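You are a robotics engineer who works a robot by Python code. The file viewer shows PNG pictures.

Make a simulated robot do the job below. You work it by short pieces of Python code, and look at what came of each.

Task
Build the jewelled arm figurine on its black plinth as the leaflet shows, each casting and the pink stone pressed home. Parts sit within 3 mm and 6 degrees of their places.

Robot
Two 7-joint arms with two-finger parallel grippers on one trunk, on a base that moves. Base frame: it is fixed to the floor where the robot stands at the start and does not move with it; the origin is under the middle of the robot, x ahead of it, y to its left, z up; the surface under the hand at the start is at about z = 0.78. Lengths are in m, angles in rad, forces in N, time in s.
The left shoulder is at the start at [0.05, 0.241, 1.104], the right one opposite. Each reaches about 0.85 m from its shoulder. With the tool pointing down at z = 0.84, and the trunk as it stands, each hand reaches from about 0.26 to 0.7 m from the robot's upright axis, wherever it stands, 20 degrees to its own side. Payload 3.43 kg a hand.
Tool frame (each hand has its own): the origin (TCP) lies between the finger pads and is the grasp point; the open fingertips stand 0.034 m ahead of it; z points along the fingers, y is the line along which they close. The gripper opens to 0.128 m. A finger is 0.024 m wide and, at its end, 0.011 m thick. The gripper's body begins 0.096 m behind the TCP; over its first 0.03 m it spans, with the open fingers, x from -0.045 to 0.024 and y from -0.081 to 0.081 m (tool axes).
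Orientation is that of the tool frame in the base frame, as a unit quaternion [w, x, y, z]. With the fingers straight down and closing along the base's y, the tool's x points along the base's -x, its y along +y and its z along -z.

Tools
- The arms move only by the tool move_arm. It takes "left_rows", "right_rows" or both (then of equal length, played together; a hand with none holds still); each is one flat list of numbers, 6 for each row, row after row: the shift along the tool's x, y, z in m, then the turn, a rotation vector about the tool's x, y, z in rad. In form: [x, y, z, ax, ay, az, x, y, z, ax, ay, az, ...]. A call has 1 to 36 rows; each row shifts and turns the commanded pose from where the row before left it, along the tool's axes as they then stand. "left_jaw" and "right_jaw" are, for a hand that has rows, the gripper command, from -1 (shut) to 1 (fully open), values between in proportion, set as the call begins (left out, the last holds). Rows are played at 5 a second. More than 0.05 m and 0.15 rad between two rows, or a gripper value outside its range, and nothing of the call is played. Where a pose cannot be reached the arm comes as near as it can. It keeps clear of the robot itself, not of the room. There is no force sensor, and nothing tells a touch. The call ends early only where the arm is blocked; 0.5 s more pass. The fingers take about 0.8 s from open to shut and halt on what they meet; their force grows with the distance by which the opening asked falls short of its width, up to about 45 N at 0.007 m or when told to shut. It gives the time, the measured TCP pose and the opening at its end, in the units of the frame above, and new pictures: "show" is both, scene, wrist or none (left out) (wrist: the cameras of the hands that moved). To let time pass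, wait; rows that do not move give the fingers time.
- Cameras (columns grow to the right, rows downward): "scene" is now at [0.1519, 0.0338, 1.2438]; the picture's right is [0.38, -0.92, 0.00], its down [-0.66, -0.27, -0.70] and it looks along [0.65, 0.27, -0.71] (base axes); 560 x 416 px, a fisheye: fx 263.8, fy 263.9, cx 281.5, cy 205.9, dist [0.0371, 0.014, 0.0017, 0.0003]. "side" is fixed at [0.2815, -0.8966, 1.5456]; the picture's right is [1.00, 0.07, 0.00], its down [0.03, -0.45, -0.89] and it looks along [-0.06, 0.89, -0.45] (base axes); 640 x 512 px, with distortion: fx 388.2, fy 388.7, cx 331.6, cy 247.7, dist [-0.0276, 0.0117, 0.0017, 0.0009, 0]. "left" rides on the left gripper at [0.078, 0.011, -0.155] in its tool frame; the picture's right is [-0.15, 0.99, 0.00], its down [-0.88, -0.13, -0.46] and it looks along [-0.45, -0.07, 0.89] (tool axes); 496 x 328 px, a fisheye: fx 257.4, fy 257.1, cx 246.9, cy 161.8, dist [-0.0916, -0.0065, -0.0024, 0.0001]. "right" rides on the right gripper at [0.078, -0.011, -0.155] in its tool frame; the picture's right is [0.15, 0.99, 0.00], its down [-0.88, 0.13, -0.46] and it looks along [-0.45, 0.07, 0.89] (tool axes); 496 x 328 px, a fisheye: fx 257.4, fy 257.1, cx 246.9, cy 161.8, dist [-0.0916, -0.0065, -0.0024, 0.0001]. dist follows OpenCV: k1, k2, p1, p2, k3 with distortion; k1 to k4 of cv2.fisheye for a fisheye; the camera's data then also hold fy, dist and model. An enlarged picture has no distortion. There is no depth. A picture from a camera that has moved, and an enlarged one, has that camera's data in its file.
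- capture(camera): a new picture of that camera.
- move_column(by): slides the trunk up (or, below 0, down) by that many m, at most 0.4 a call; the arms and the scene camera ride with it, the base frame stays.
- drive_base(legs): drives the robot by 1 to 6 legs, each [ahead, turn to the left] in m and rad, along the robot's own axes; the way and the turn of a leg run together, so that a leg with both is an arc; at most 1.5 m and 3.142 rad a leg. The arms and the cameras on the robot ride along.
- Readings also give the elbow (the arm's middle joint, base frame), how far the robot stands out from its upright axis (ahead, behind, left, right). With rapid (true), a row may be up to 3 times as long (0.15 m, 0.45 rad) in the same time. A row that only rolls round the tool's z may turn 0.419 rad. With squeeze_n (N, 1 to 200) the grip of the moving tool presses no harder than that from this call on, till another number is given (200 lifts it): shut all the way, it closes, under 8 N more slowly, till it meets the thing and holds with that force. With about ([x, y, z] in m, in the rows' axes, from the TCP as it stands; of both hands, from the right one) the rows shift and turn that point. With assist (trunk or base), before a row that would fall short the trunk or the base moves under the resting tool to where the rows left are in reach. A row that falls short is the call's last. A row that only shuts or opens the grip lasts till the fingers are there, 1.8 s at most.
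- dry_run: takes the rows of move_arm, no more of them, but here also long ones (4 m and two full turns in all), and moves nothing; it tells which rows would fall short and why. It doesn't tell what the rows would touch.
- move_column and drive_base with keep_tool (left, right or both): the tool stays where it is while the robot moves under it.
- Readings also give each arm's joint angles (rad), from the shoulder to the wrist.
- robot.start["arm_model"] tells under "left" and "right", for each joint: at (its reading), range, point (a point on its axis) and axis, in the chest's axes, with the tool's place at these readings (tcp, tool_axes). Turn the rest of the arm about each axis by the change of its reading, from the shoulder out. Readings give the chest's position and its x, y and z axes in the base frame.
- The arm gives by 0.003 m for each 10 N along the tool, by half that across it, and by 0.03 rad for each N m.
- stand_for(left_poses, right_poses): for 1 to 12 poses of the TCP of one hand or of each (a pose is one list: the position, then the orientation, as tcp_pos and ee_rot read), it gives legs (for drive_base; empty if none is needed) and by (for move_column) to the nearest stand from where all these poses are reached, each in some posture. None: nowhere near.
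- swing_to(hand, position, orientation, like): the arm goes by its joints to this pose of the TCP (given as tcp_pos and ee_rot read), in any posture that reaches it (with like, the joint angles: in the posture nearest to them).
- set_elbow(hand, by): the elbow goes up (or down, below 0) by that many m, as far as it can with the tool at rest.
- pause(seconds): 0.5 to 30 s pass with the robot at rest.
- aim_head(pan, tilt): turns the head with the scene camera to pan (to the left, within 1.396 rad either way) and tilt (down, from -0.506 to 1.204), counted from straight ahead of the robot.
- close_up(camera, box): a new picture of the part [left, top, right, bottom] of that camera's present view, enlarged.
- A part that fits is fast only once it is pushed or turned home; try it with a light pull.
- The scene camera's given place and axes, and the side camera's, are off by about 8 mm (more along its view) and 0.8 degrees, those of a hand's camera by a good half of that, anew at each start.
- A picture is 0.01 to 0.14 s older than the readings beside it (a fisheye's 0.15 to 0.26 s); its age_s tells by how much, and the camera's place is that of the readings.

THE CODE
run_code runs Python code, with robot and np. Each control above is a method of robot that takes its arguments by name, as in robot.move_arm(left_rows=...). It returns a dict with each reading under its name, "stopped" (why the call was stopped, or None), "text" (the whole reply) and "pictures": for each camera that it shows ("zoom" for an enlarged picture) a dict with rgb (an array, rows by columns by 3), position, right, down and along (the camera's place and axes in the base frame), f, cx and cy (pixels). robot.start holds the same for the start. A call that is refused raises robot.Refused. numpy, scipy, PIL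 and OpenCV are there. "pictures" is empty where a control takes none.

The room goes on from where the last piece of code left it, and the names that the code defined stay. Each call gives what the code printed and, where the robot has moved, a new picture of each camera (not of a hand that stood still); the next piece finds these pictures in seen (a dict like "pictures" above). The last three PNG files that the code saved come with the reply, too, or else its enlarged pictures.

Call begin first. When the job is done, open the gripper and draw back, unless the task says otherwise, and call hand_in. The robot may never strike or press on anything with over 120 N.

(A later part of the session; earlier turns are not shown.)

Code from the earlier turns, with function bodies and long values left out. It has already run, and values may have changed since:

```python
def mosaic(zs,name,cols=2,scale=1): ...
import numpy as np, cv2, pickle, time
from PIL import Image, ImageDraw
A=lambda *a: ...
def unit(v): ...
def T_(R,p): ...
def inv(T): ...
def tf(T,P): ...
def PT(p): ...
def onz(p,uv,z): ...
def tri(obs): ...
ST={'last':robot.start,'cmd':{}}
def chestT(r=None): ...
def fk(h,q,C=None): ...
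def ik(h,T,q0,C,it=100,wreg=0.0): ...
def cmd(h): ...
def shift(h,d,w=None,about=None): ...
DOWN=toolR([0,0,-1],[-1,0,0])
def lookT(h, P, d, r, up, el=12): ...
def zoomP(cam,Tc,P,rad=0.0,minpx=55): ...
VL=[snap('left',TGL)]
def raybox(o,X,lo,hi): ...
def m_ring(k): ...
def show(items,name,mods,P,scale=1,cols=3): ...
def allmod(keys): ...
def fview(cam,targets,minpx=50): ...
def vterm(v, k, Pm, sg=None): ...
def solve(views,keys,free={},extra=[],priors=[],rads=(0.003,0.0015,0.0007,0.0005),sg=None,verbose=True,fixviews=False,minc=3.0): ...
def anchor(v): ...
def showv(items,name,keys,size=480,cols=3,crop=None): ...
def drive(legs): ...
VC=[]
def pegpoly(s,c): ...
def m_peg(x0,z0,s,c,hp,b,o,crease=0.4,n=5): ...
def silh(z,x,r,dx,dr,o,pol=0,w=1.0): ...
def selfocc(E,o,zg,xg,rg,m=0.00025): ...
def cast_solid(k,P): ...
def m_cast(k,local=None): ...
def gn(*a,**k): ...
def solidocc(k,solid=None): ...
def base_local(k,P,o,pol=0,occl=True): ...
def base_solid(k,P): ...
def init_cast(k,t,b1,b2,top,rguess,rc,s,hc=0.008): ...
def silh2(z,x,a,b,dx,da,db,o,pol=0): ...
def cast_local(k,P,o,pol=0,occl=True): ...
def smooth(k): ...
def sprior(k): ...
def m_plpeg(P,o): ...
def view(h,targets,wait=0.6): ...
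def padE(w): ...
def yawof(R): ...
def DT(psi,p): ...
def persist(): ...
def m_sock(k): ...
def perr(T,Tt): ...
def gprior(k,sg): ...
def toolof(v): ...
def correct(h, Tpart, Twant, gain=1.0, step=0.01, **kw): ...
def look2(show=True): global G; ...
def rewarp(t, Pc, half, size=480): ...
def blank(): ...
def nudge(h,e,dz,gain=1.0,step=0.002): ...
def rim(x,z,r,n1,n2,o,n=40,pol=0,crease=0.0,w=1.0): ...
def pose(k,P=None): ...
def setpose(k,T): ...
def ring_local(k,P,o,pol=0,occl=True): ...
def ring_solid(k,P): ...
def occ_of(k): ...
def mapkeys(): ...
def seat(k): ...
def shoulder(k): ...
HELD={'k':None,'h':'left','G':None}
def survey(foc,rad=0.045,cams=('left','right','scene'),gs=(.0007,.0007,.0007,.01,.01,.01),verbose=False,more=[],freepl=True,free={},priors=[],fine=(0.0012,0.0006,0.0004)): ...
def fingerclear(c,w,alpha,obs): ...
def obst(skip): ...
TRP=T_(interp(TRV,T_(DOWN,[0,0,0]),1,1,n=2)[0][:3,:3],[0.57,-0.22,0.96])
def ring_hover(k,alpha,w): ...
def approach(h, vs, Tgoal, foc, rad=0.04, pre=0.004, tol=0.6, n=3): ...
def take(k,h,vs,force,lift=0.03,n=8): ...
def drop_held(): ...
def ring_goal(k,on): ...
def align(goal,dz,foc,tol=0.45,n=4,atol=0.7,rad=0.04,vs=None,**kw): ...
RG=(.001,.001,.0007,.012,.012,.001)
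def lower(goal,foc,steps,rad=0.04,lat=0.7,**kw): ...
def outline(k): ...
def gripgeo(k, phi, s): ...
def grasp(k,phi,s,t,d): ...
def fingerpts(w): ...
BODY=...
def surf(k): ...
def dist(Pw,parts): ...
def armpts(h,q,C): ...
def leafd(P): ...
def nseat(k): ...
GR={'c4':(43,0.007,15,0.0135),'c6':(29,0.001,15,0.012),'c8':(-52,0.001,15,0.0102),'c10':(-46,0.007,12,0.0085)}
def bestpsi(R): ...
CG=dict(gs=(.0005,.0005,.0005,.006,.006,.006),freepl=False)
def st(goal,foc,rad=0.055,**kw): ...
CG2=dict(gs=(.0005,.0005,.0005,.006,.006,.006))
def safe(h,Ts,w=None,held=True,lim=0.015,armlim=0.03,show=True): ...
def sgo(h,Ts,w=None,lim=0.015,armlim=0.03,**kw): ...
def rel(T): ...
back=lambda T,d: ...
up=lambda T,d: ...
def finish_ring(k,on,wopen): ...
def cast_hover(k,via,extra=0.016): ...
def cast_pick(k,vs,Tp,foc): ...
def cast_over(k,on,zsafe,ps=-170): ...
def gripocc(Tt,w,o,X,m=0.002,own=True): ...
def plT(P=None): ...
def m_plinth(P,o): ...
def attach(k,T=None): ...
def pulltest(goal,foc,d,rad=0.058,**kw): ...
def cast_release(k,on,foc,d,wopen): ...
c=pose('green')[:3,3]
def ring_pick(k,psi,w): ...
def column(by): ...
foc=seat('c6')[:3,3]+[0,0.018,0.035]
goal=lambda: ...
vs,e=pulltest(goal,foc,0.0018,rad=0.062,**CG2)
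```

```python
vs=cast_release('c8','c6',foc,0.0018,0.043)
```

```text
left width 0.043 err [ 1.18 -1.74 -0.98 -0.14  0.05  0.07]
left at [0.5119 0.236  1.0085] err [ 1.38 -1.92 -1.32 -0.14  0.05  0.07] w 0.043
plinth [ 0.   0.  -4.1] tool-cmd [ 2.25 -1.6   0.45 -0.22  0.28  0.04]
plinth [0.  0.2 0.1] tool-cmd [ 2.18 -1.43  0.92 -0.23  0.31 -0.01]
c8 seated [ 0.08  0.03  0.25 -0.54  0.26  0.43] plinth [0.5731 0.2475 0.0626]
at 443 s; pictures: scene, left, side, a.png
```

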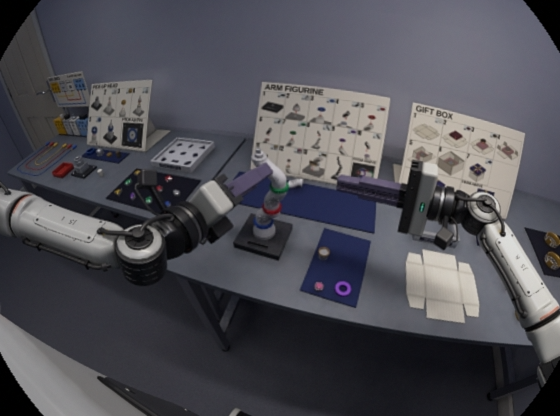

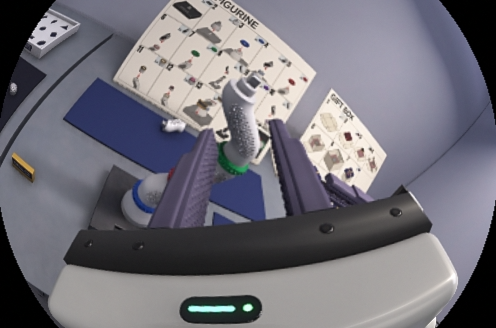

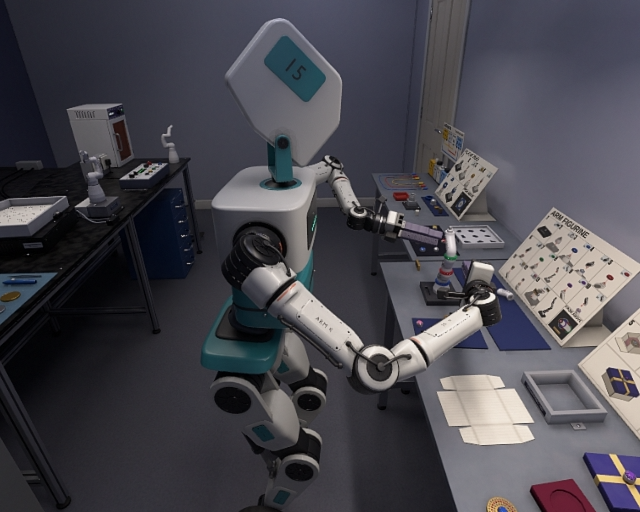

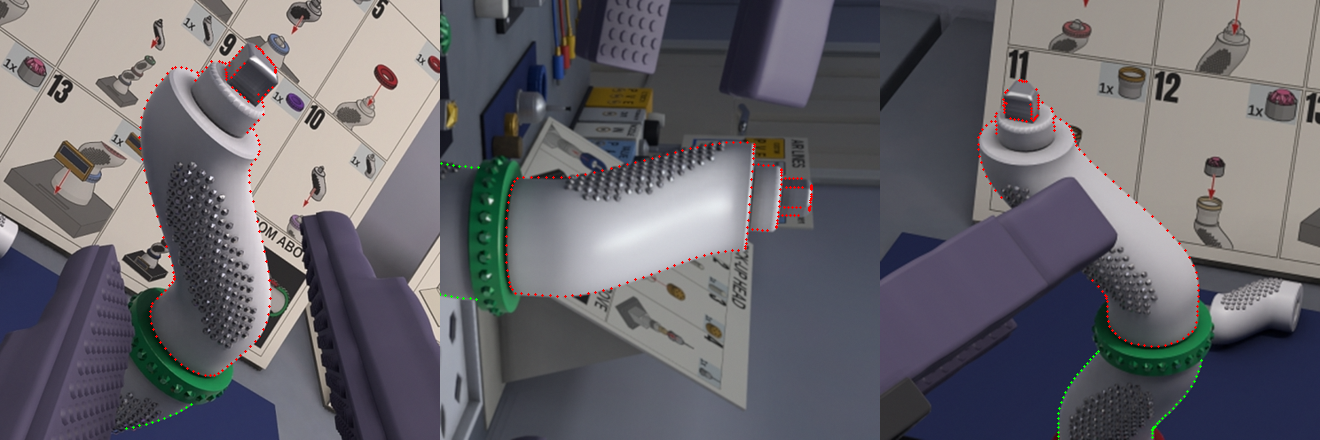

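```python
anchor(vs[0])
sgo('right',rel(up(TRP,0.05)))
sgo('left',[T_(cmd('left')[:3,:3],cmd('left')[:3,3]+[-0.01,0.02,0.03]),DT(-120,[0.46,0.25,1.05]),DT(-50,[0.45,0.12,1.03])],lim=0.01)
c=pose('purple')[:3,3]
print([(al,round(fingerclear(c,0.05,al,obst('purple'))*1000)) for al in range(0,180,15)])
assert fingerclear(c,0.05,45,obst('purple'))>0.008
vs=ring_pick('purple',-45,0.05)
```

```text
right hand-tower 116 arm-tower 326 low 0.934 leaflet 303 ik 0.000 jointmargin 0.38 [ 1.15  1.17 -0.95  1.91 -1.12  1.47 -2.37] every row is in reach
right at [ 0.4297 -0.2122  1.006 ] err [ 0.84 -0.84 -4.    0.03  0.1  -0.11] w 0.003
left hand-tower 24 arm-tower 207 low 0.949 leaflet 362 ik 0.022 jointmargin 0.03 [ 2.5   0.29 -2.43  1.81  2.44 -1.07 -0.  ] left hand would fall short: row 1, 2 (row 1: joint 4 at its end (1 is at the shoulder); short by 0.014 m and 0.0 rad; another posture of the arm reaches the last pose; with assist the robot looks for a place from which the rows are in reach)
Traceback (most recent call last):
  File "code83", line 4, in <module>
    sgo('left',[T_(cmd('left')[:3,:3],cmd('left')[:3,3]+[-0.01,0.02,0.03]),DT(-120,[0.46,0.25,1.05]),DT(-50,[0.45,0.12,1.03])],lim=0.01)
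    ~~~^^^^^^^^^^^^^^^^^^^^^^^^^^^^^^^^^^^^^^^^^^^^^^^^^^^^^^^^^^^^^^^^^^^^^^^^^^^^^^^^^^^^^^^^^^^^^^^^^^^^^^^^^^^^^^^^^^^^^^^^^^^^^^^^^
AssertionError: unsafe path
at 446 s; pictures: scene, right, side
```

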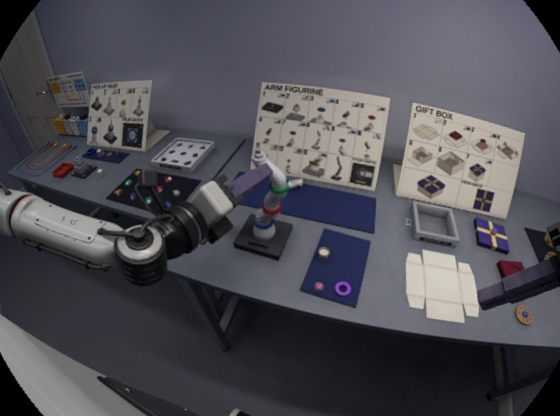

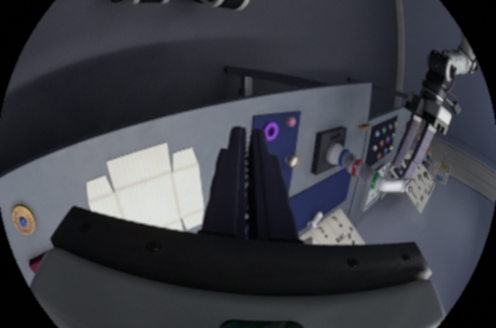

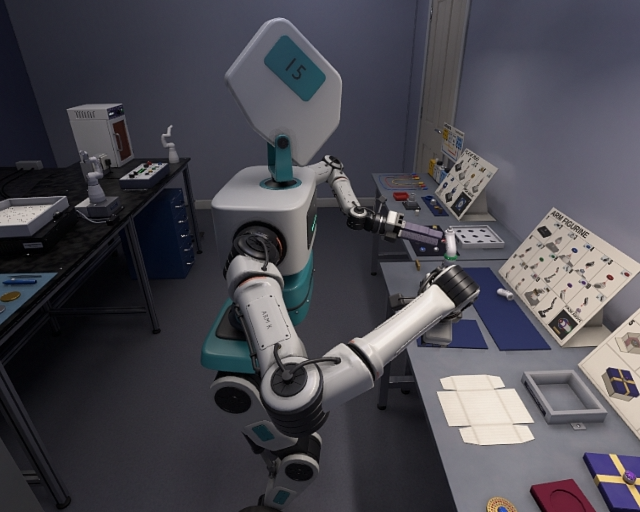

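```python
sgo('left',[DT(-120,[0.50,0.24,1.04]),DT(-50,[0.46,0.12,1.03])],lim=0.01)
c=pose('purple')[:3,3]
print([(al,round(fingerclear(c,0.05,al,obst('purple'))*1000)) for al in range(0,180,15)])
assert fingerclear(c,0.05,45,obst('purple'))>0.008
vs=ring_pick('purple',-45,0.05)
```

```text
left hand-tower 17 arm-tower 185 low 0.949 leaflet 357 ik 0.005 jointmargin 0.03 [ 2.3   0.43 -2.18  1.77  2.2  -1.25  0.14] every row is in reach
left at [0.4593 0.1212 1.0291] err [-0.7   1.2  -0.9   0.11 -0.3   0.2 ] w 0.043
[(0, 29), (15, 36), (30, 32), (45, 25), (60, 17), (75, 8), (90, 4), (105, 6), (120, 4), (135, 5), (150, 13), (165, 22)]
left hand-tower 102 arm-tower 125 low 0.816 leaflet 296 ik 0.000 jointmargin 0.43 [ 1.6   0.19 -1.86  1.43  1.64 -1.29  0.43] every row is in reach
left at [0.5    0.0224 0.8469] err [ 0.71  2.41 -2.82  0.21 -0.09  0.18] w 0.0496
plinth [0. 0. 0.] tool-cmd [-0.68  2.01 -2.17 -0.06 -0.26  0.04]
plinth [0. 0. 0.] tool-cmd [-0.53 -0.64  1.54 -0.04 -0.25  0.03]
plinth [0. 0. 0.] tool-cmd [ 0.27 -1.1   1.78  0.21  0.15  0.09]
 off [ 0.79 -0.46  0.24  0.24  0.4   0.06]
left width 0.0344 err [ 1.08 -1.93  1.32  0.35  0.09  0.22]
left at [0.4998 0.0218 0.8514] err [-0.28  2.27 -0.05 -0.01 -0.13  0.12] w 0.0344
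plinth [0. 0. 0.] tool-cmd [-0.96  1.61  0.12 -0.02 -0.05 -0.01] dG [-0.1  0.2  0.5  0.1  0.2 -0. ]
[0.0005 0.0001 0.0363]
at 461 s; pictures: scene, left, side, a.png
```

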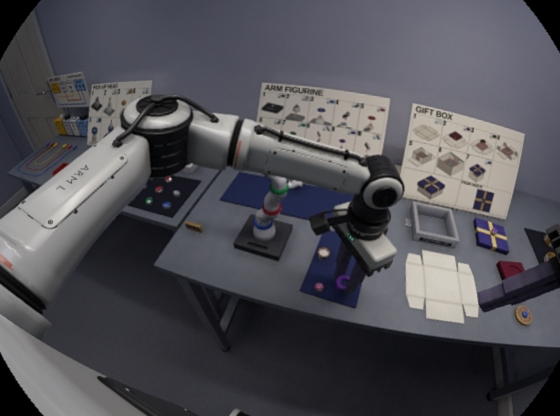

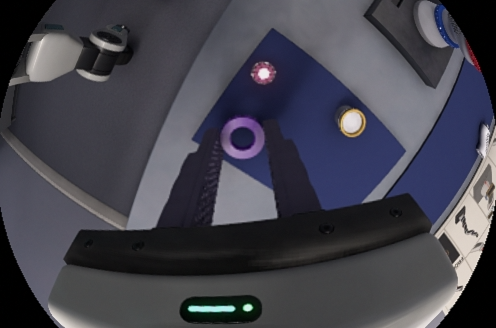

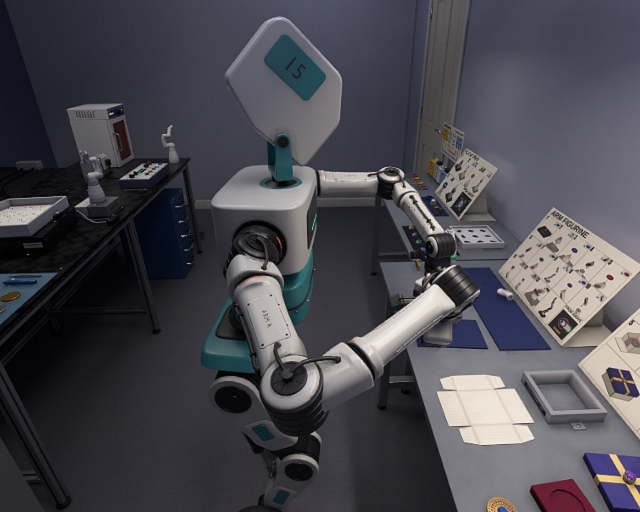

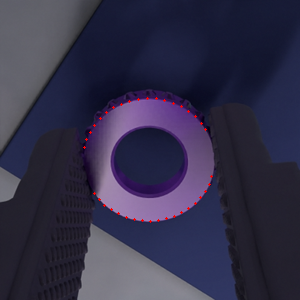

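```python
sgo('left',DT(-45,[0.48,0.08,1.03]))
column(0.05)
sh=shoulder('c8')[:3,3]; print(sh)
sgo('left',[DT(-60,[0.50,0.14,1.12]),DT(-86,[sh[0],sh[1],1.12]),DT(-86,sh+[0,0,0.036+0.025])],lim=0.004)
TRV1=lookT('right',[0.578,0.25,1.015],(0.25,1,-0.3),0.33,(-1,0,0),el=19)
sgo('right',TRV1)
vs,e=align(lambda:ring_goal('purple','c8'),0.012,sh+[0,0,0.012],gs=RG,tol=0.7,n=3)
showv([(x,0) for x in vs],'a.png',['purple','c8'],size=360)
```

```text
left hand-tower 94 arm-tower 130 low 0.829 leaflet 310 ik 0.000 jointmargin 0.43 [ 1.89  0.42 -1.68  1.62  1.86 -1.58  0.4 ] every row is in reach
left at [0.4777 0.079  1.0286] err [-2.3  -1.   -1.4   0.04  0.11  0.08] w 0.0344
chest [0.0251, -0.0007, 1.2133] [0.479, 0.0794, 1.0795] [0.4295, -0.2119, 1.0555] [-0.385, 0.016]
[0.5782 0.2502 1.0247]
left hand-tower 15 arm-tower 216 low 1.049 leaflet 345 ik 0.000 jointmargin 0.25 [ 1.84  0.63 -1.68  1.26  1.76 -1.69 -0.88] every row is in reach
left at [0.5778 0.2483 1.0811] err [-0.45 -1.87 -4.65 -0.56 -0.1  -0.35] w 0.0344
right hand-tower 104 arm-tower 310 low 1.012 leaflet 338 ik 0.000 jointmargin 0.54 [ 1.07  0.36 -0.99  1.3  -1.16  0.87 -2.46] every row is in reach
right at [0.5919 0.085  1.0672] err [-0.7   3.56  0.85 -0.12 -0.13  0.39] w 0.003
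plinth [-0.1 -0.1 -1.3] tool-cmd [ 0.2  -0.06 -3.72 -0.59  0.08 -0.33] dG [ 0.1  0.1 -0.6 -0.1  0.2 -0. ]
  err [ 0.36  0.31 21.58 -0.27 -0.12  0.  ]
plinth [ 0. -0.  0.] tool-cmd [ 0.23 -1.3  -1.78 -0.6   0.14 -0.36] dG [ 0.1 -0.1  0.1 -0.1  0.  -0. ]
  err [-0.05 -1.09 13.84 -0.22 -0.16  0.  ]
plinth [-0.   0.   0.1] tool-cmd [-0.09 -1.22 -1.33 -0.59  0.14 -0.33] dG [ 0.   0.1 -0.  -0.1  0.1 -0. ]
  err [-0.28 -0.15 12.47 -0.14 -0.21  0.  ]
at 473 s; pictures: scene, right, left, side, a.png
```

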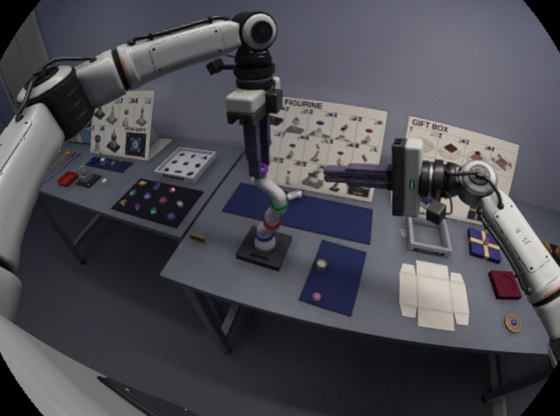

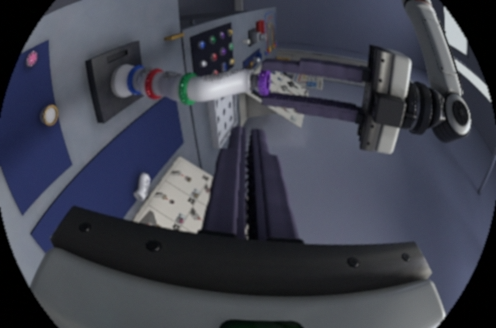

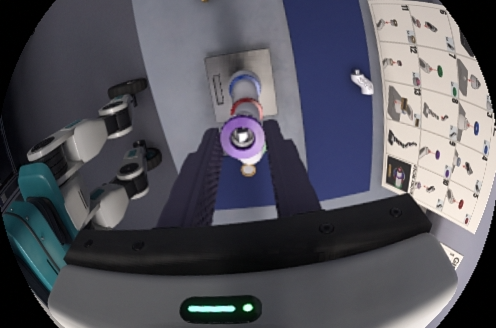

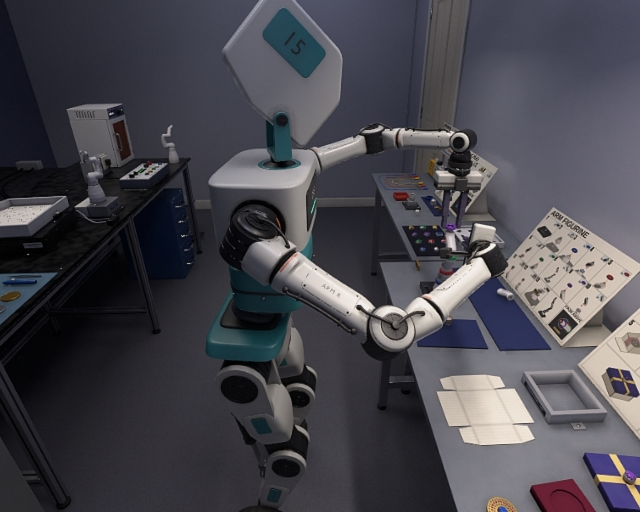

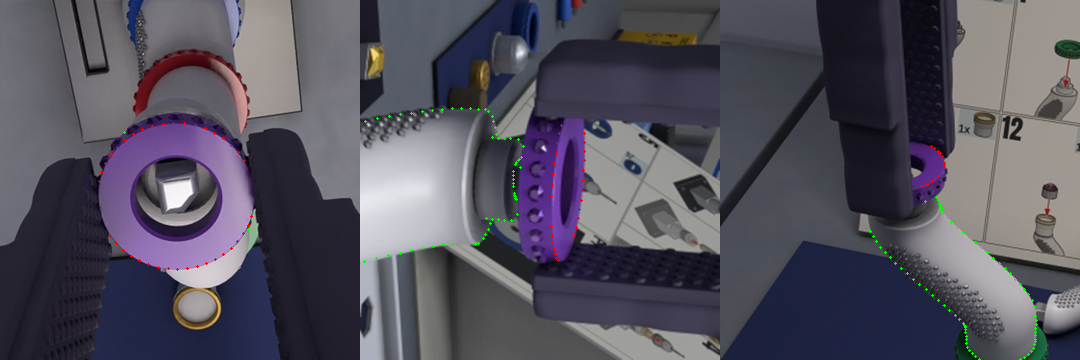

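```python
vs=finish_ring('purple','c8',0.052)
anchor(vs[0])
print('leaflet foot',onz(VC[3]['tiles'][3],[(5,102),(490,29)],0.781))
print('leaflet face bottom edge',tri([(VL[8]['tiles'][3],(97,190)),(VC[4]['tiles'][0],(281,17))]))
vc=vs[2]; vl=vs[0]
Ptl=A(0.9885,0.4509,1.0473); Ptr=A(1.03,0.02,1.047)
zs=[zoomP('scene',vc['T'],Ptr,0.04),zoomP('right',vs[1]['T'],Ptl,0.04),zoomP('scene',vc['T'],Ptl,0.04),zoomP('left',vl['T'],Ptl,0.04)]
mosaic([Image.fromarray(z['rgb']).resize((300,300)) for z in zs if z is not None],'b.png',cols=4); print([z is not None and z['rgb'].shape for z in zs])
```

```text
plinth [ 0.   0.  -0.3] tool-cmd [-0.37 -1.44 -0.75 -0.58  0.12 -0.35] dG [-0.1  0.  -0.1  0.  -0.1 -0. ]
  want 9.2 err [-0.36 -0.37  9.89 -0.21 -0.23  0.  ]
plinth [ 0.1 -0.   0.1] tool-cmd [ 0.15 -1.56 -1.58 -0.54  0.11 -0.34] dG [ 0.1 -0.1 -0.2  0.2  0.2 -0. ]
  want 5.0 err [ 0.26 -0.09  4.42  0.04 -0.03  0.  ]
plinth [-0. -0. -0.] tool-cmd [ 0.07 -0.99 -0.77 -0.6   0.12 -0.34] dG [-0.   0.1  0.2 -0.2  0.1 -0. ]
  want -0.5 err [ 0.15  0.5   0.15  0.06 -0.23  0.  ]
left width 0.0522 err [-0.54 -1.22 -1.05 -0.56 -0.1  -0.35]
left at [0.5784 0.2494 1.1087] err [ 0.16 -1.72 -2.55 -0.56 -0.1  -0.35] w 0.0522
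plinth [-0.   0.1 -0.3] tool-cmd [ 0.11 -0.21 -1.58 -0.64  0.1  -0.34]
purple [-0.2973  0.3526 -0.0653 12.0147  6.4958  0.    ]
leaflet foot [[0.8444 0.2907 0.781 ]
 [0.8571 0.1929 0.781 ]]
leaflet face bottom edge (array([0.8243, 0.4212, 0.7877]), array([0., 0.]))
[(560, 560, 3), (496, 496, 3), (560, 560, 3), (496, 496, 3)]
at 481 s; pictures: scene, left, side, a.png, b.png
```

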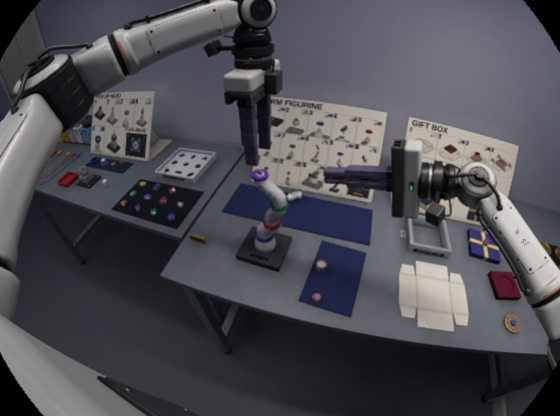

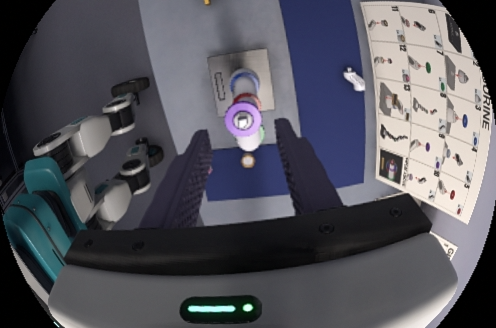

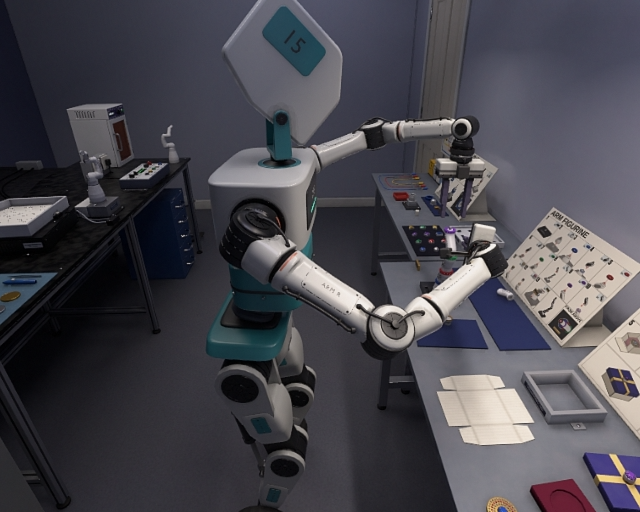

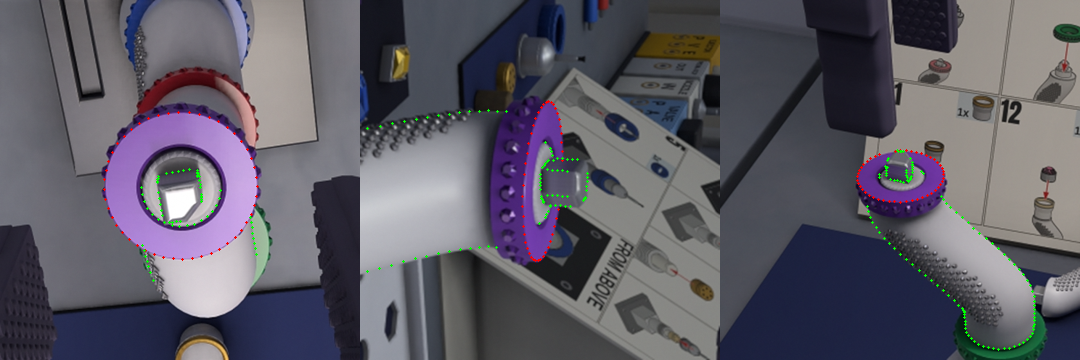

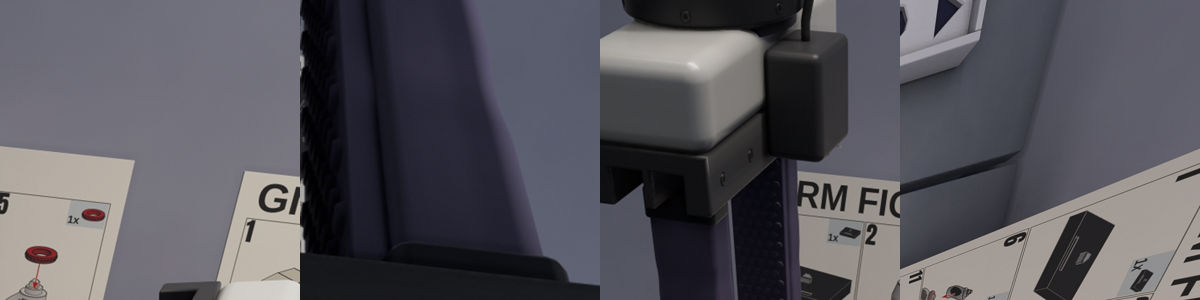

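```python
TRc,er=tri([(zs[0],(135*560/300,160*560/300)),(vl['full'],(468,223))]); print(TRc,er)
LB=A(0.8243,0.4212,0.7877); ed=unit(A(0.8571,0.1929,0)-A(0.8444,0.2907,0)); LN=unit(np.cross(ed,TRc-LB)); print(LN)
def leafd(P): return ((P-LB)@LN).min()
for t in (12,18):
    g,w=grasp('c10',-46,0.007,t,0.0085 if t==12 else 0.0074); Tp=pose('c10')@g
    print(t,'leaflet',leafd(tf(Tp,np.r_[BODY,fingerpts(w+.014)])),'tip',tf(Tp,fingerpts(w))[:,2].min()-0.7856,'finger-ring',min(dist(tf(seat('c8')@g,fingerpts(w+o)),[(j,pose(j)) for j in('purple','c8')]) for o in(0,0.012)))
    for X,Z in((0.16,1.213),(0.19,1.213),(0.19,1.16)):
        C=T_(np.eye(3),[X,0,Z]); q,e=ik('left',Tp,[1.6,0.8,-1.8,1.3,1.5,-1.3,0.0],C); print('  ',X,Z,q.round(2),round(e,4),'arm-tower',round(dist(armpts('left',q,C),[(j,pose(j)) for j in('purple','c8')])-0.06,3),fk('left',q,C)[1][3])
blank()
```

```text
[1.0352 0.0232 1.0437] [0.0005 0.0005]
[-0.844  -0.1096  0.5251]
12 leaflet 0.02132221527730229 tip 0.0014845482853076408 finger-ring 0.001418142347508185
   0.16 1.213 [ 1.35  0.53 -1.73  0.93  1.63 -1.04 -0.28] 0.0 arm-tower 0.038 [0.4804 0.3805 1.1498]
   0.19 1.213 [ 1.37  0.64 -1.76  1.14  1.58 -1.01 -0.15] 0.0 arm-tower 0.051 [0.4951 0.4093 1.1564]
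   0.19 1.16 [ 1.46  0.68 -1.74  1.23  1.59 -1.11 -0.12] 0.0 arm-tower 0.047 [0.4914 0.421  1.1288]
18 leaflet 0.0225210181821232 tip 0.0015486767799846035 finger-ring 0.0007023261019568278
   0.16 1.213 [ 1.33  0.63 -1.71  1.06  1.61 -0.92 -0.25] 0.0 arm-tower 0.042 [0.4647 0.4068 1.1481]
   0.19 1.213 [ 1.34  0.72 -1.75  1.25  1.55 -0.9  -0.13] 0.0 arm-tower 0.05 [0.4786 0.4314 1.1546]
   0.19 1.16 [ 1.44  0.77 -1.73  1.33  1.56 -0.99 -0.1 ] 0.0 arm-tower 0.048 [0.4741 0.4426 1.126 ]
at 481 s; pictures: a.png
```

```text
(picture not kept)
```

```python
for phi,s,t,d in[(-46,0.007,6,0.0098),(-47.5,0.008,6,0.0098),(-47.5,0.008,10,0.009),(-48,0.009,6,0.0098),(-47,0.010,6,0.0098)]:
    g,w=grasp('c10',phi,s,t,d); Tp=pose('c10')@g; ph=np.arange(-60,-30,.5); pb=ph[np.argmin([gripgeo('c10',p,s)[0] for p in ph])]
    print(phi,s,t,'best phi',pb,A(gripgeo('c10',pb-1.5,s)[2])*1000,A(gripgeo('c10',pb+1.5,s)[2])*1000,'w %.1f'%(w*1000),'leaf %.0f'%(1000*leafd(tf(Tp,np.r_[BODY,fingerpts(w+.014)]))),'tip %.1f'%(1000*(tf(Tp,fingerpts(w))[:,2].min()-0.7856)),'ring %.1f'%(1000*min(dist(tf(seat('c8')@g,fingerpts(w+o)),[(j,pose(j)) for j in('purple','c8')]) for o in(0,0.012))),'self open %.1f'%(1000*dist(tf(g,fingerpts(w+0.012)),[('c10',np.eye(4))])))
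```

```text
-46 0.007 6 best phi -46.0 [-11.9604   4.4406] [10.7351  5.0822] w 24.4 leaf 20 tip 1.3 ring 2.0 self open 4.1
-47.5 0.008 6 best phi -47.5 [-11.9554   3.1079] [9.5176 3.7654] w 24.2 leaf 21 tip 1.3 ring 2.4 self open 4.1
-47.5 0.008 10 best phi -47.5 [-11.9554   3.1079] [9.5176 3.7654] w 24.2 leaf 22 tip 1.3 ring 2.0 self open 3.9
-48 0.009 6 best phi -49.0 [-11.9083   1.7676] [7.9959 2.4406] w 24.2 leaf 22 tip 1.3 ring 3.2 self open 4.6
-47 0.01 6 best phi -50.5 [-11.9519   0.4199] [6.1475 1.1079] w 24.3 leaf 22 tip 1.3 ring 4.6 self open 5.4
at 481 s; pictures: none, as the robot has not moved
```

```python
GR['c10']=(-49,0.009,6,0.0095)
sgo('right',rel(up(TRP,0.10)))
sgo('left',[DT(-86,[0.578,0.25,1.125]),DT(-40,[0.56,0.40,1.11])])
drive([[0.16,-0.005]])
g,w=grasp('c10',*GR['c10']); Tp=pose('c10')@g; print(Tp[:3,3],yawof(Tp[:3,:3]@DOWN.T))
vs,Tp,foc=cast_hover('c10',[DT(-40,[0.76,0.33,1.05])],extra=0.018)
q=ST['last']['left_joint angles']; print(ST['last']['left_elbow'],'arm-tower',dist(armpts('left',q,chestT()),[(j,pose(j)) for j in('purple','c8')])-0.06)
q,e=ik('left',Tp,q,chestT()); print('at pick',dist(armpts('left',q,chestT()),[(j,pose(j)) for j in('purple','c8')])-0.06)
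showv([(vs[0],0)],'a.png',['c10'],size=400)
```

```text
right hand-tower 115 arm-tower 323 low 1.015 leaflet 352 ik 0.000 jointmargin 0.54 [ 1.17  1.17 -0.97  1.91 -1.12  1.46 -2.37] every row is in reach
right at [ 0.428  -0.2136  1.0609] err [-0.86 -2.24  0.9  -0.11 -0.34  0.12] w 0.003
left hand-tower 46 arm-tower 244 low 1.076 leaflet 349 ik 0.000 jointmargin 0.23 [ 1.91  0.87 -1.7   1.17  1.72 -1.78 -0.4 ] every row is in reach
left at [0.5625 0.3997 1.1125] err [ 2.5  -0.3   2.5   0.    0.    0.12] w 0.0522
[0.188, 0.0016, 0.007] [0.7267, 0.399, 1.112] [0.5918, -0.2152, 1.0613] [0.1889, 0.0013, 1.2113]
[0.789  0.2551 0.8224] -35.078053968401164
left hand-tower 83 arm-tower 76 low 0.832 leaflet 50 ik 0.000 jointmargin 0.25 [ 1.47  0.59 -1.78  1.12  1.62 -1.19 -0.08] every row is in reach
left at [0.782  0.2577 0.8703] err [-2.96 -0.03  3.2   0.09 -0.13  0.24] w 0.0421
plinth [0. 0. 0.] tool-cmd [-1.27  1.07  3.15 -0.03 -0.04  0.22]
[0.5008, 0.4001, 1.1803] arm-tower 0.07738535806943733
at pick 0.04827832624205372
at 492 s; pictures: scene, right, left, side, a.png
```

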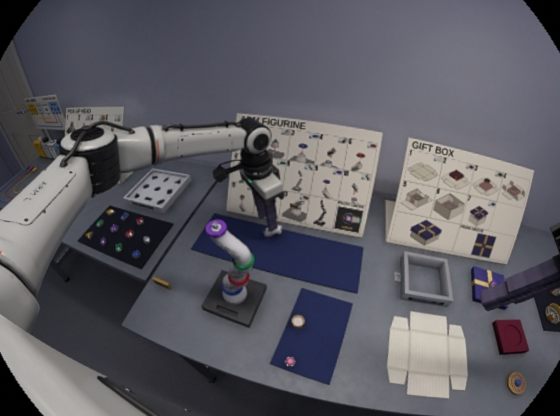

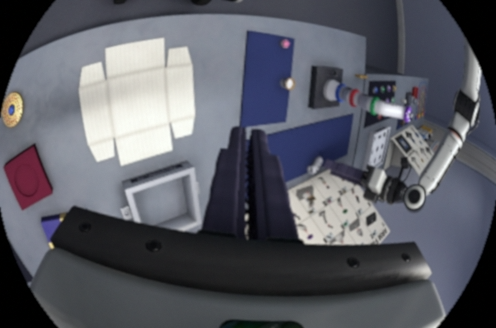

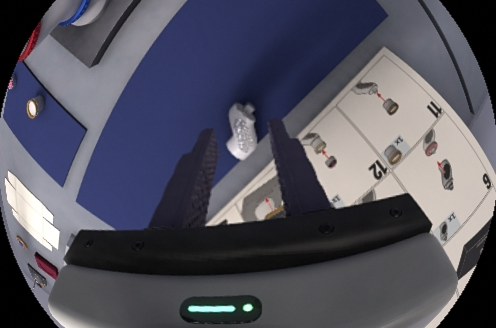

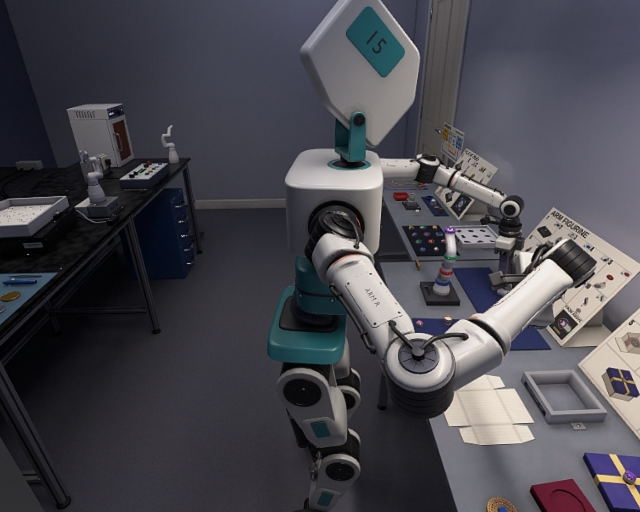

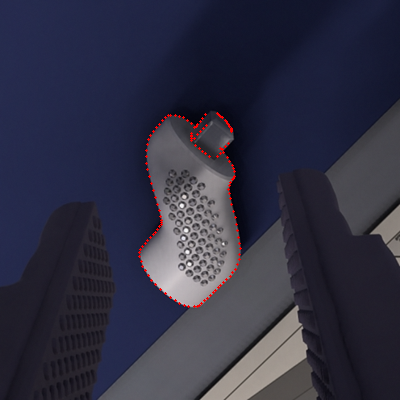

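```python
vs=cast_pick('c10',vs,Tp,foc)
sgo('left',[shift('left',[-0.01,0.02,0.1]),DT(-40,[0.73,0.40,1.10])])
drive([[-0.2,0]])
```

```text
plinth [0. 0. 0.] tool-cmd [-0.3  -0.   -1.84  0.04  0.04 -0.31]
plinth [0. 0. 0.] tool-cmd [-0.17 -1.35 -2.28  0.08  0.05 -0.06]
 off [ 0.12 -1.35 -0.44  0.04  0.01  0.25]
plinth [0. 0. 0.] tool-cmd [-0.85 -0.6  -2.67  0.12  0.08 -0.34]
 off [-0.67  0.75 -0.39  0.04  0.03 -0.27]
left width 0.0222 err [-1.04 -0.68 -1.23  0.11  0.05 -0.34]
left at [0.7905 0.2558 0.8614] err [ 2.21 -0.08 -0.56 -0.   -0.03 -0.  ] w 0.0222
plinth [0. 0. 0.] tool-cmd [ 2.11 -0.13 -0.16 -0.02  0.02  0.06] dG [-0.2  1.5  0.6  0.  -0.7 -1.6]
left hand-tower 88 arm-tower 81 low 0.839 leaflet 54 ik 0.000 jointmargin 0.24 [ 1.89  0.87 -1.69  1.16  1.71 -1.76 -0.41] every row is in reach
left at [0.7294 0.401  1.1001] err [-0.6   1.    0.1  -0.19 -0.18  0.48] w 0.0218
[-0.0117, -0.0016, 0.006] [0.5269, 0.4, 1.1013] [0.3944, -0.2131, 1.0601] [-0.0103, -0.0003, 1.2085]
at 506 s; pictures: scene, right, left, side, a.png
```

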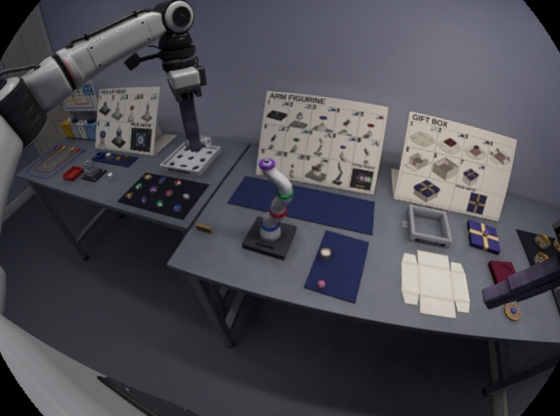

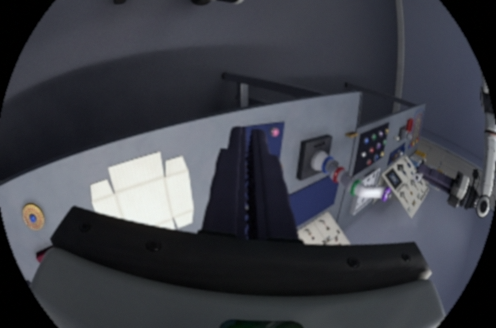

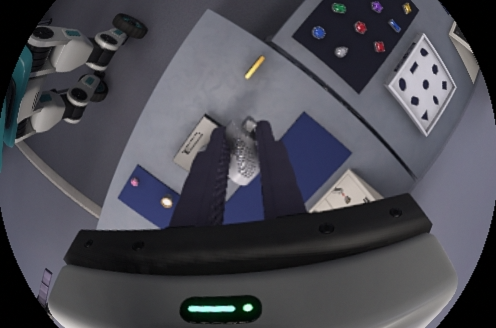

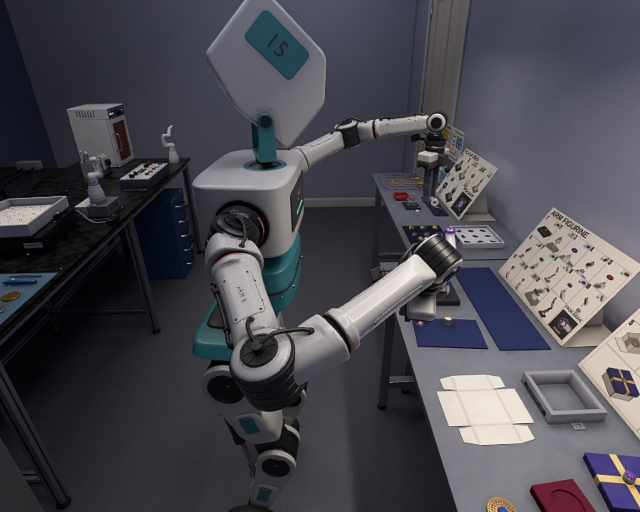

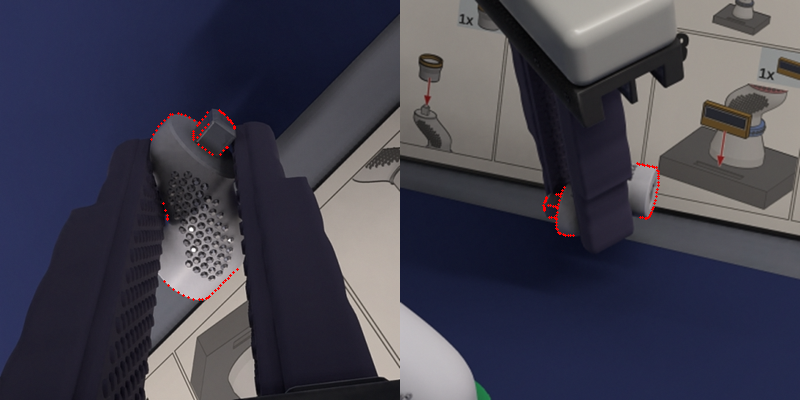

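```python
Tq=seat('c8')@inv(HELD['G'])
sgo('left',[DT(-100,[0.53,0.37,1.11]),DT(-135,[0.53,0.36,1.11]),T_(Tq[:3,:3],Tq[:3,3]+[0,0.05,0.06]),up(Tq,0.035)],lim=0.012)
TRV1=lookT('right',[0.578,0.255,1.04],(0.3,1,-0.15),0.32,(-1,0,0),el=19)
sgo('right',TRV1)
foc=seat('c8')[:3,3]+[0,0.008,0.04]
vs=survey(foc,0.055,gs=(.002,.002,.002,.04,.04,.04),fine=(0.003,0.002,0.0012,0.0006,0.0004),verbose=True)
print(perr(pose('c10'),seat('c8')))
showv([(x,0) for x in vs],'a.png',['c10','c8','purple'],size=480)
```

```text
left hand-tower 27 arm-tower 197 low 1.013 leaflet 364 ik 0.000 jointmargin 0.21 [ 1.38  1.18 -1.73  2.26 -0.31 -1.1  -0.54] every row is in reach
left at [0.5542 0.2665 1.096 ] err [ 1.86  1.06 -1.56  0.11  0.16 -0.21] w 0.0218
right hand-tower 98 arm-tower 297 low 0.995 leaflet 343 ik 0.000 jointmargin 0.38 [ 1.01  0.27 -0.9   1.17 -1.08  0.84 -2.62] every row is in reach
right at [0.5896 0.0899 1.0637] err [ 3.58  0.09 -1.83  0.3   0.16  0.12] w 0.003
edges 1472 median |res| mm 0.108 within .25mm 0.76
 view 0 left vs reading [ 1.7  0.6  0.6  0.8 -1.8 -1.8] sd [0.13 0.09 0.23 0.61 0.89 0.78]
 view 1 right vs reading [-0.7  2.  -0.   0.  -0.5  0.9] sd [0.12 0.06 0.11 0.35 0.6  0.21]
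 view 2 scene [ 0.1  0.1  0.   0.1 -0.1 -0. ] sd [0.21 0.21 0.14 0.29 0.29 0.23]
  pl [572.9  247.47  62.33] sd [0.06 0.06 0.8 ]
  c10_p [-0.95  0.74  1.03 17.29 -3.7  -5.86] sd [0.1  0.1  0.05 4.35 1.62 7.73]
plinth [-0.1 -0.   1.6] tool-cmd [ 2.3   1.99 -0.04  0.03  0.24 -0.27] dG [ 0.3  0.2  0.2 -1.   0.6 -0. ]
[ 2.4766  1.9667 35.1371  0.0022 -0.8786 -0.6294]
at 517 s; pictures: scene, right, left, side, a.png
```

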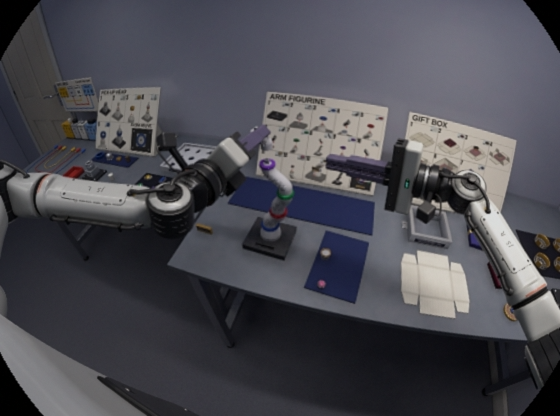

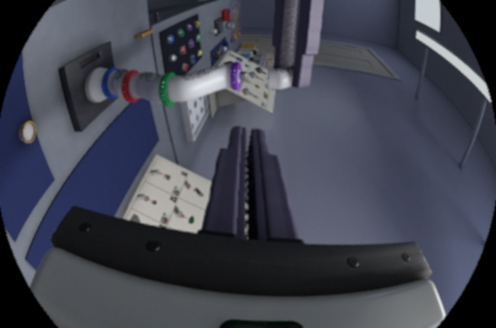

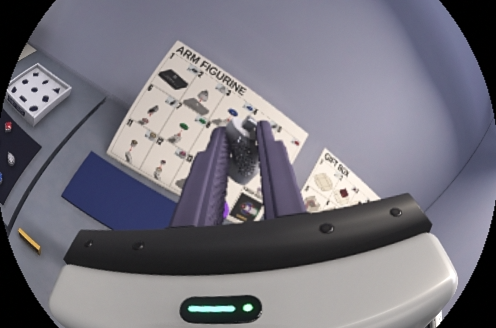

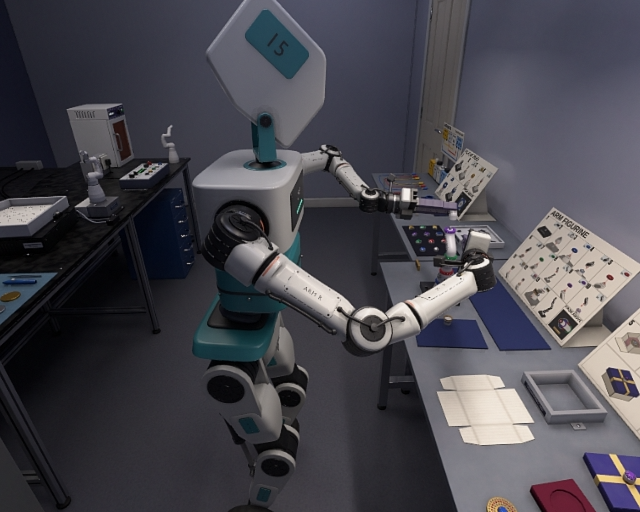

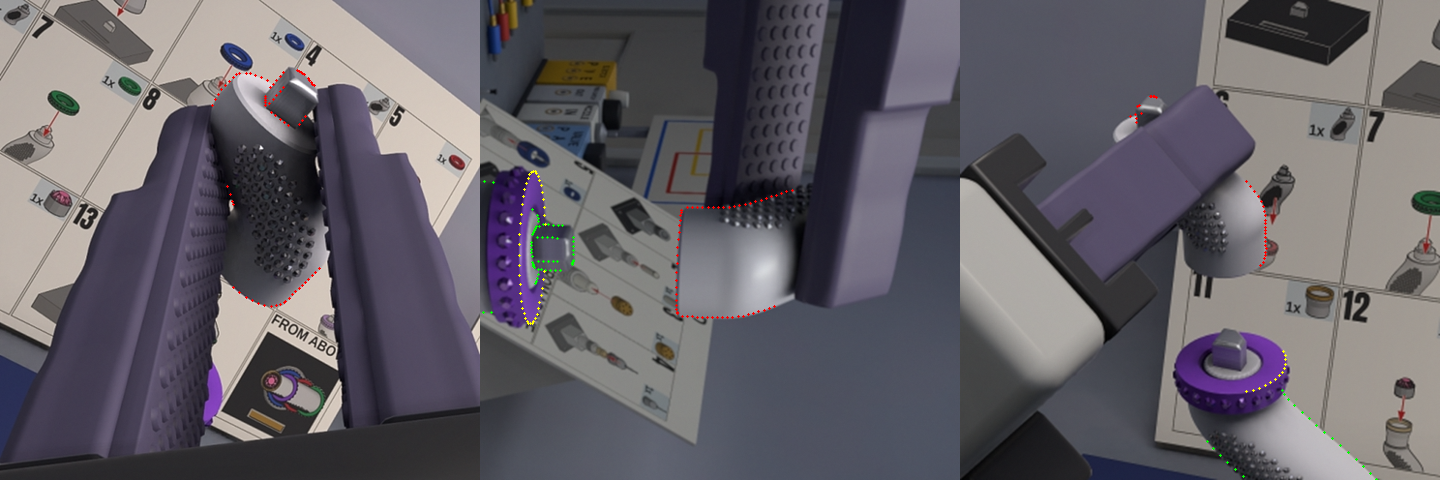

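```python
def gripocc(Tt,w,o,X,m=0.002,own=True):
    Ti=inv(Tt); o=tf(Ti,o); X=tf(Ti,X); oc=np.zeros(len(X),bool); B=[([-.025-m,-.084,-.2],[.025+m,.084,-.096+m]),([-.048,-.028,-.17],[0,.028,-.10])]
    for a,b,z0,z1 in((w/2-m*.3,w/2+.012+m,0.008,.034+m),(w/2-m*.3,w/2+.018+m,-.04,.011),(w/2-m*.3,w/2+.022+m,-.1,-.04)):
        B+=[([-.012-m,a,z0],[.012+m,b,z1]),([-.012-m,-b,z0],[.012+m,-a,z1])]
    if not own: B+=[([.058,-.012,-.185],[.105,.034,-.135]),([.02,-.012,-.2],[.07,.025,-.16]),([-.045,-.045,-.3],[.045,.045,-.2])]
    for lo,hi in B: oc|=raybox(o,X,lo,hi)
    return oc
foc=seat('c8')[:3,3]+[0,0.008,0.025]
goal=lambda:seat('c8')
print('finger-ring',dist(tf(goal()@inv(HELD['G']),fingerpts(0.024)),[('purple',pose('purple'))]))
correct('left',pose('c10'),up(goal(),0.017),step=0.005)
vs,e=align(goal,0.012,foc,rad=0.05,atol=0.7,tol=0.7,n=4,**CG)
ok=False
if np.hypot(*e[:2])<1.3:
    vs,e,ok=lower(goal,foc,[0.0098,0.0058],rad=0.05,lat=0.35,**CG)
showv([(x,0) for x in vs],'a.png',['c10','c8','purple'],size=400)
```

```text
finger-ring 0.0043235247504723314
plinth [0. 0. 0.] tool-cmd [ 2.21  1.97  1.27 -0.23 -0.16 -0.43] dG [-0.1 -0.1  0.1  0.4 -0.3  0. ]
  err [ 0.17 -0.26 18.44 -0.23  0.1  -0.12]
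plinth [0. 0. 0.] tool-cmd [ 3.8   0.92  1.07 -0.24 -0.15 -0.41] dG [ 0.1  0.  -0.2  0.3  0.1  0. ]
  err [ 1.41 -1.07 11.86 -0.18  0.28  0.12]
plinth [0. 0. 0.] tool-cmd [ 3.35  1.53  1.08 -0.26 -0.18 -0.36] dG [-0.  -0.   0.2  0.1 -0.   0. ]
  err [-0.28  0.62 11.96 -0.19  0.32  0.21]
plinth [0. 0. 0.] tool-cmd [ 3.47  2.84  0.62 -0.25 -0.16 -0.39] dG [-0.   0.  -0.   0.  -0.  -0.1]
  want 9.799999999999999 err [-0.08  1.64  9.33 -0.24  0.38  0.19]
plinth [0. 0. 0.] tool-cmd [ 3.17  1.45  1.19 -0.09  0.22 -0.04] dG [ 0.1 -0.1  0.1  0.1  0.1  0. ]
  want 5.8 err [-0.38  0.02  6.15 -0.06  0.75  0.66]
at 524 s; pictures: scene, left, side, a.png
```

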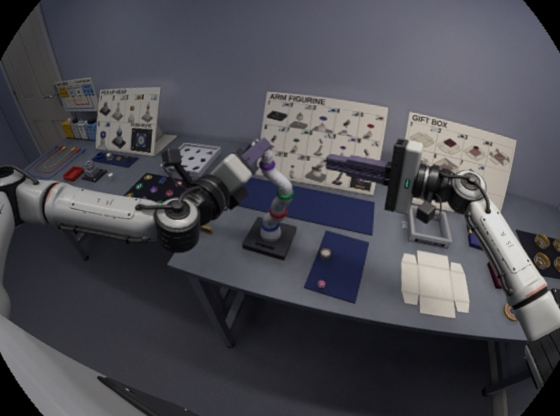

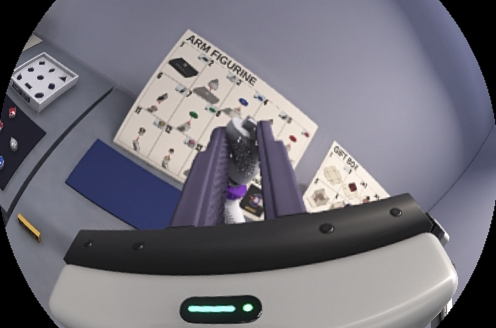

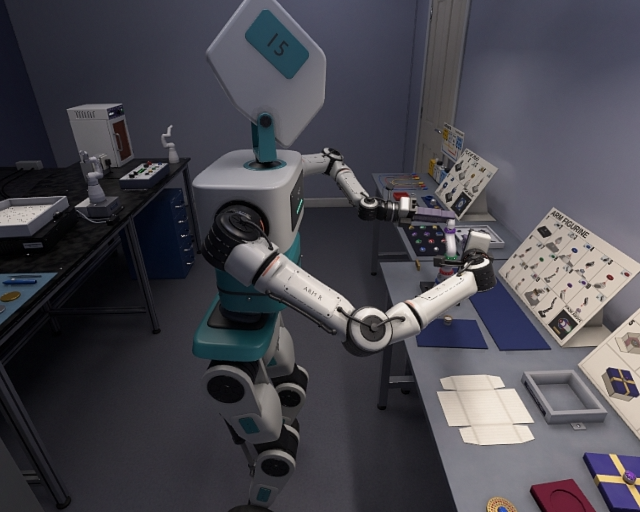

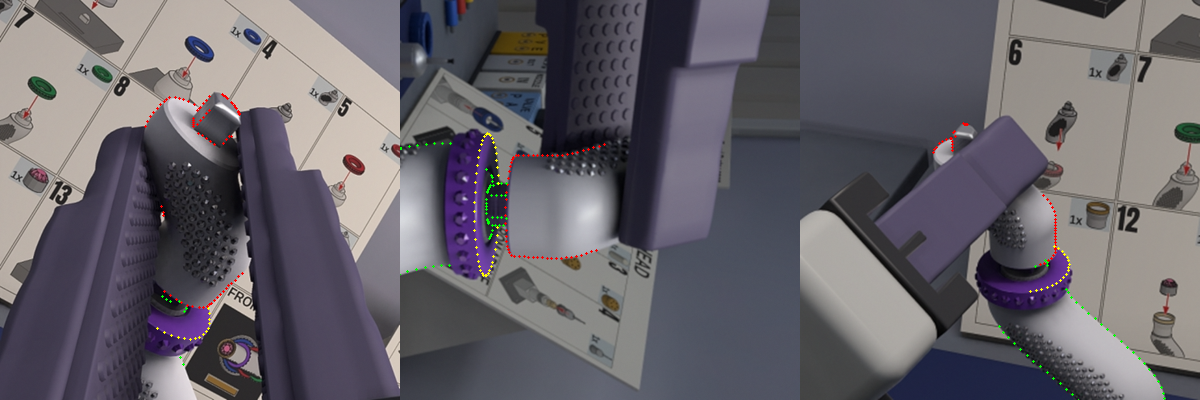

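```python
nudge('left',[0,0],-0.0062,step=0.001); vs,e=st(goal,foc,0.05,**CG)
assert e[2]<1.0
nudge('left',[0,0],-0.0028,step=0.001); vs,e=st(goal,foc,0.05,**CG)
nudge('left',[0,0],0.0028,step=0.001)
vs,e=pulltest(goal,foc,0.0016,rad=0.05,**CG2)
showv([(vs[1],0),(vs[2],0)],'a.png',['c10','c8','purple'],size=400)
```

```text
plinth [0. 0. 0.] tool-cmd [ 2.74  1.48 -0.83  0.15 -0.32 -0.15] dG [-0.2  0.2  0.5 -0.   0.3 -0.1]
  err [-0.06 -0.12 -1.91  0.04  0.    0.74]
plinth [0. 0. 0.] tool-cmd [ 2.6   0.59  0.93  0.18 -0.55 -0.04] dG [ 0.1 -0.2 -0.1 -0.1 -0.   0.2]
  err [-0.16 -0.77 -2.92  0.22 -0.23  0.76]
plinth [-0.1 -0.2  1. ] tool-cmd [ 2.3   0.53 -3.5   0.34 -0.44 -0.1 ] dG [ 0.1 -0.1 -0.3 -0.1 -0.   0.1]
  joint gap [ 0.19 -0.02 -3.36  0.38  0.02  0.57] seat rose 0.36 plinth z,tilt [0.3 3.8 1.7]
at 529 s; pictures: scene, left, side, a.png
```

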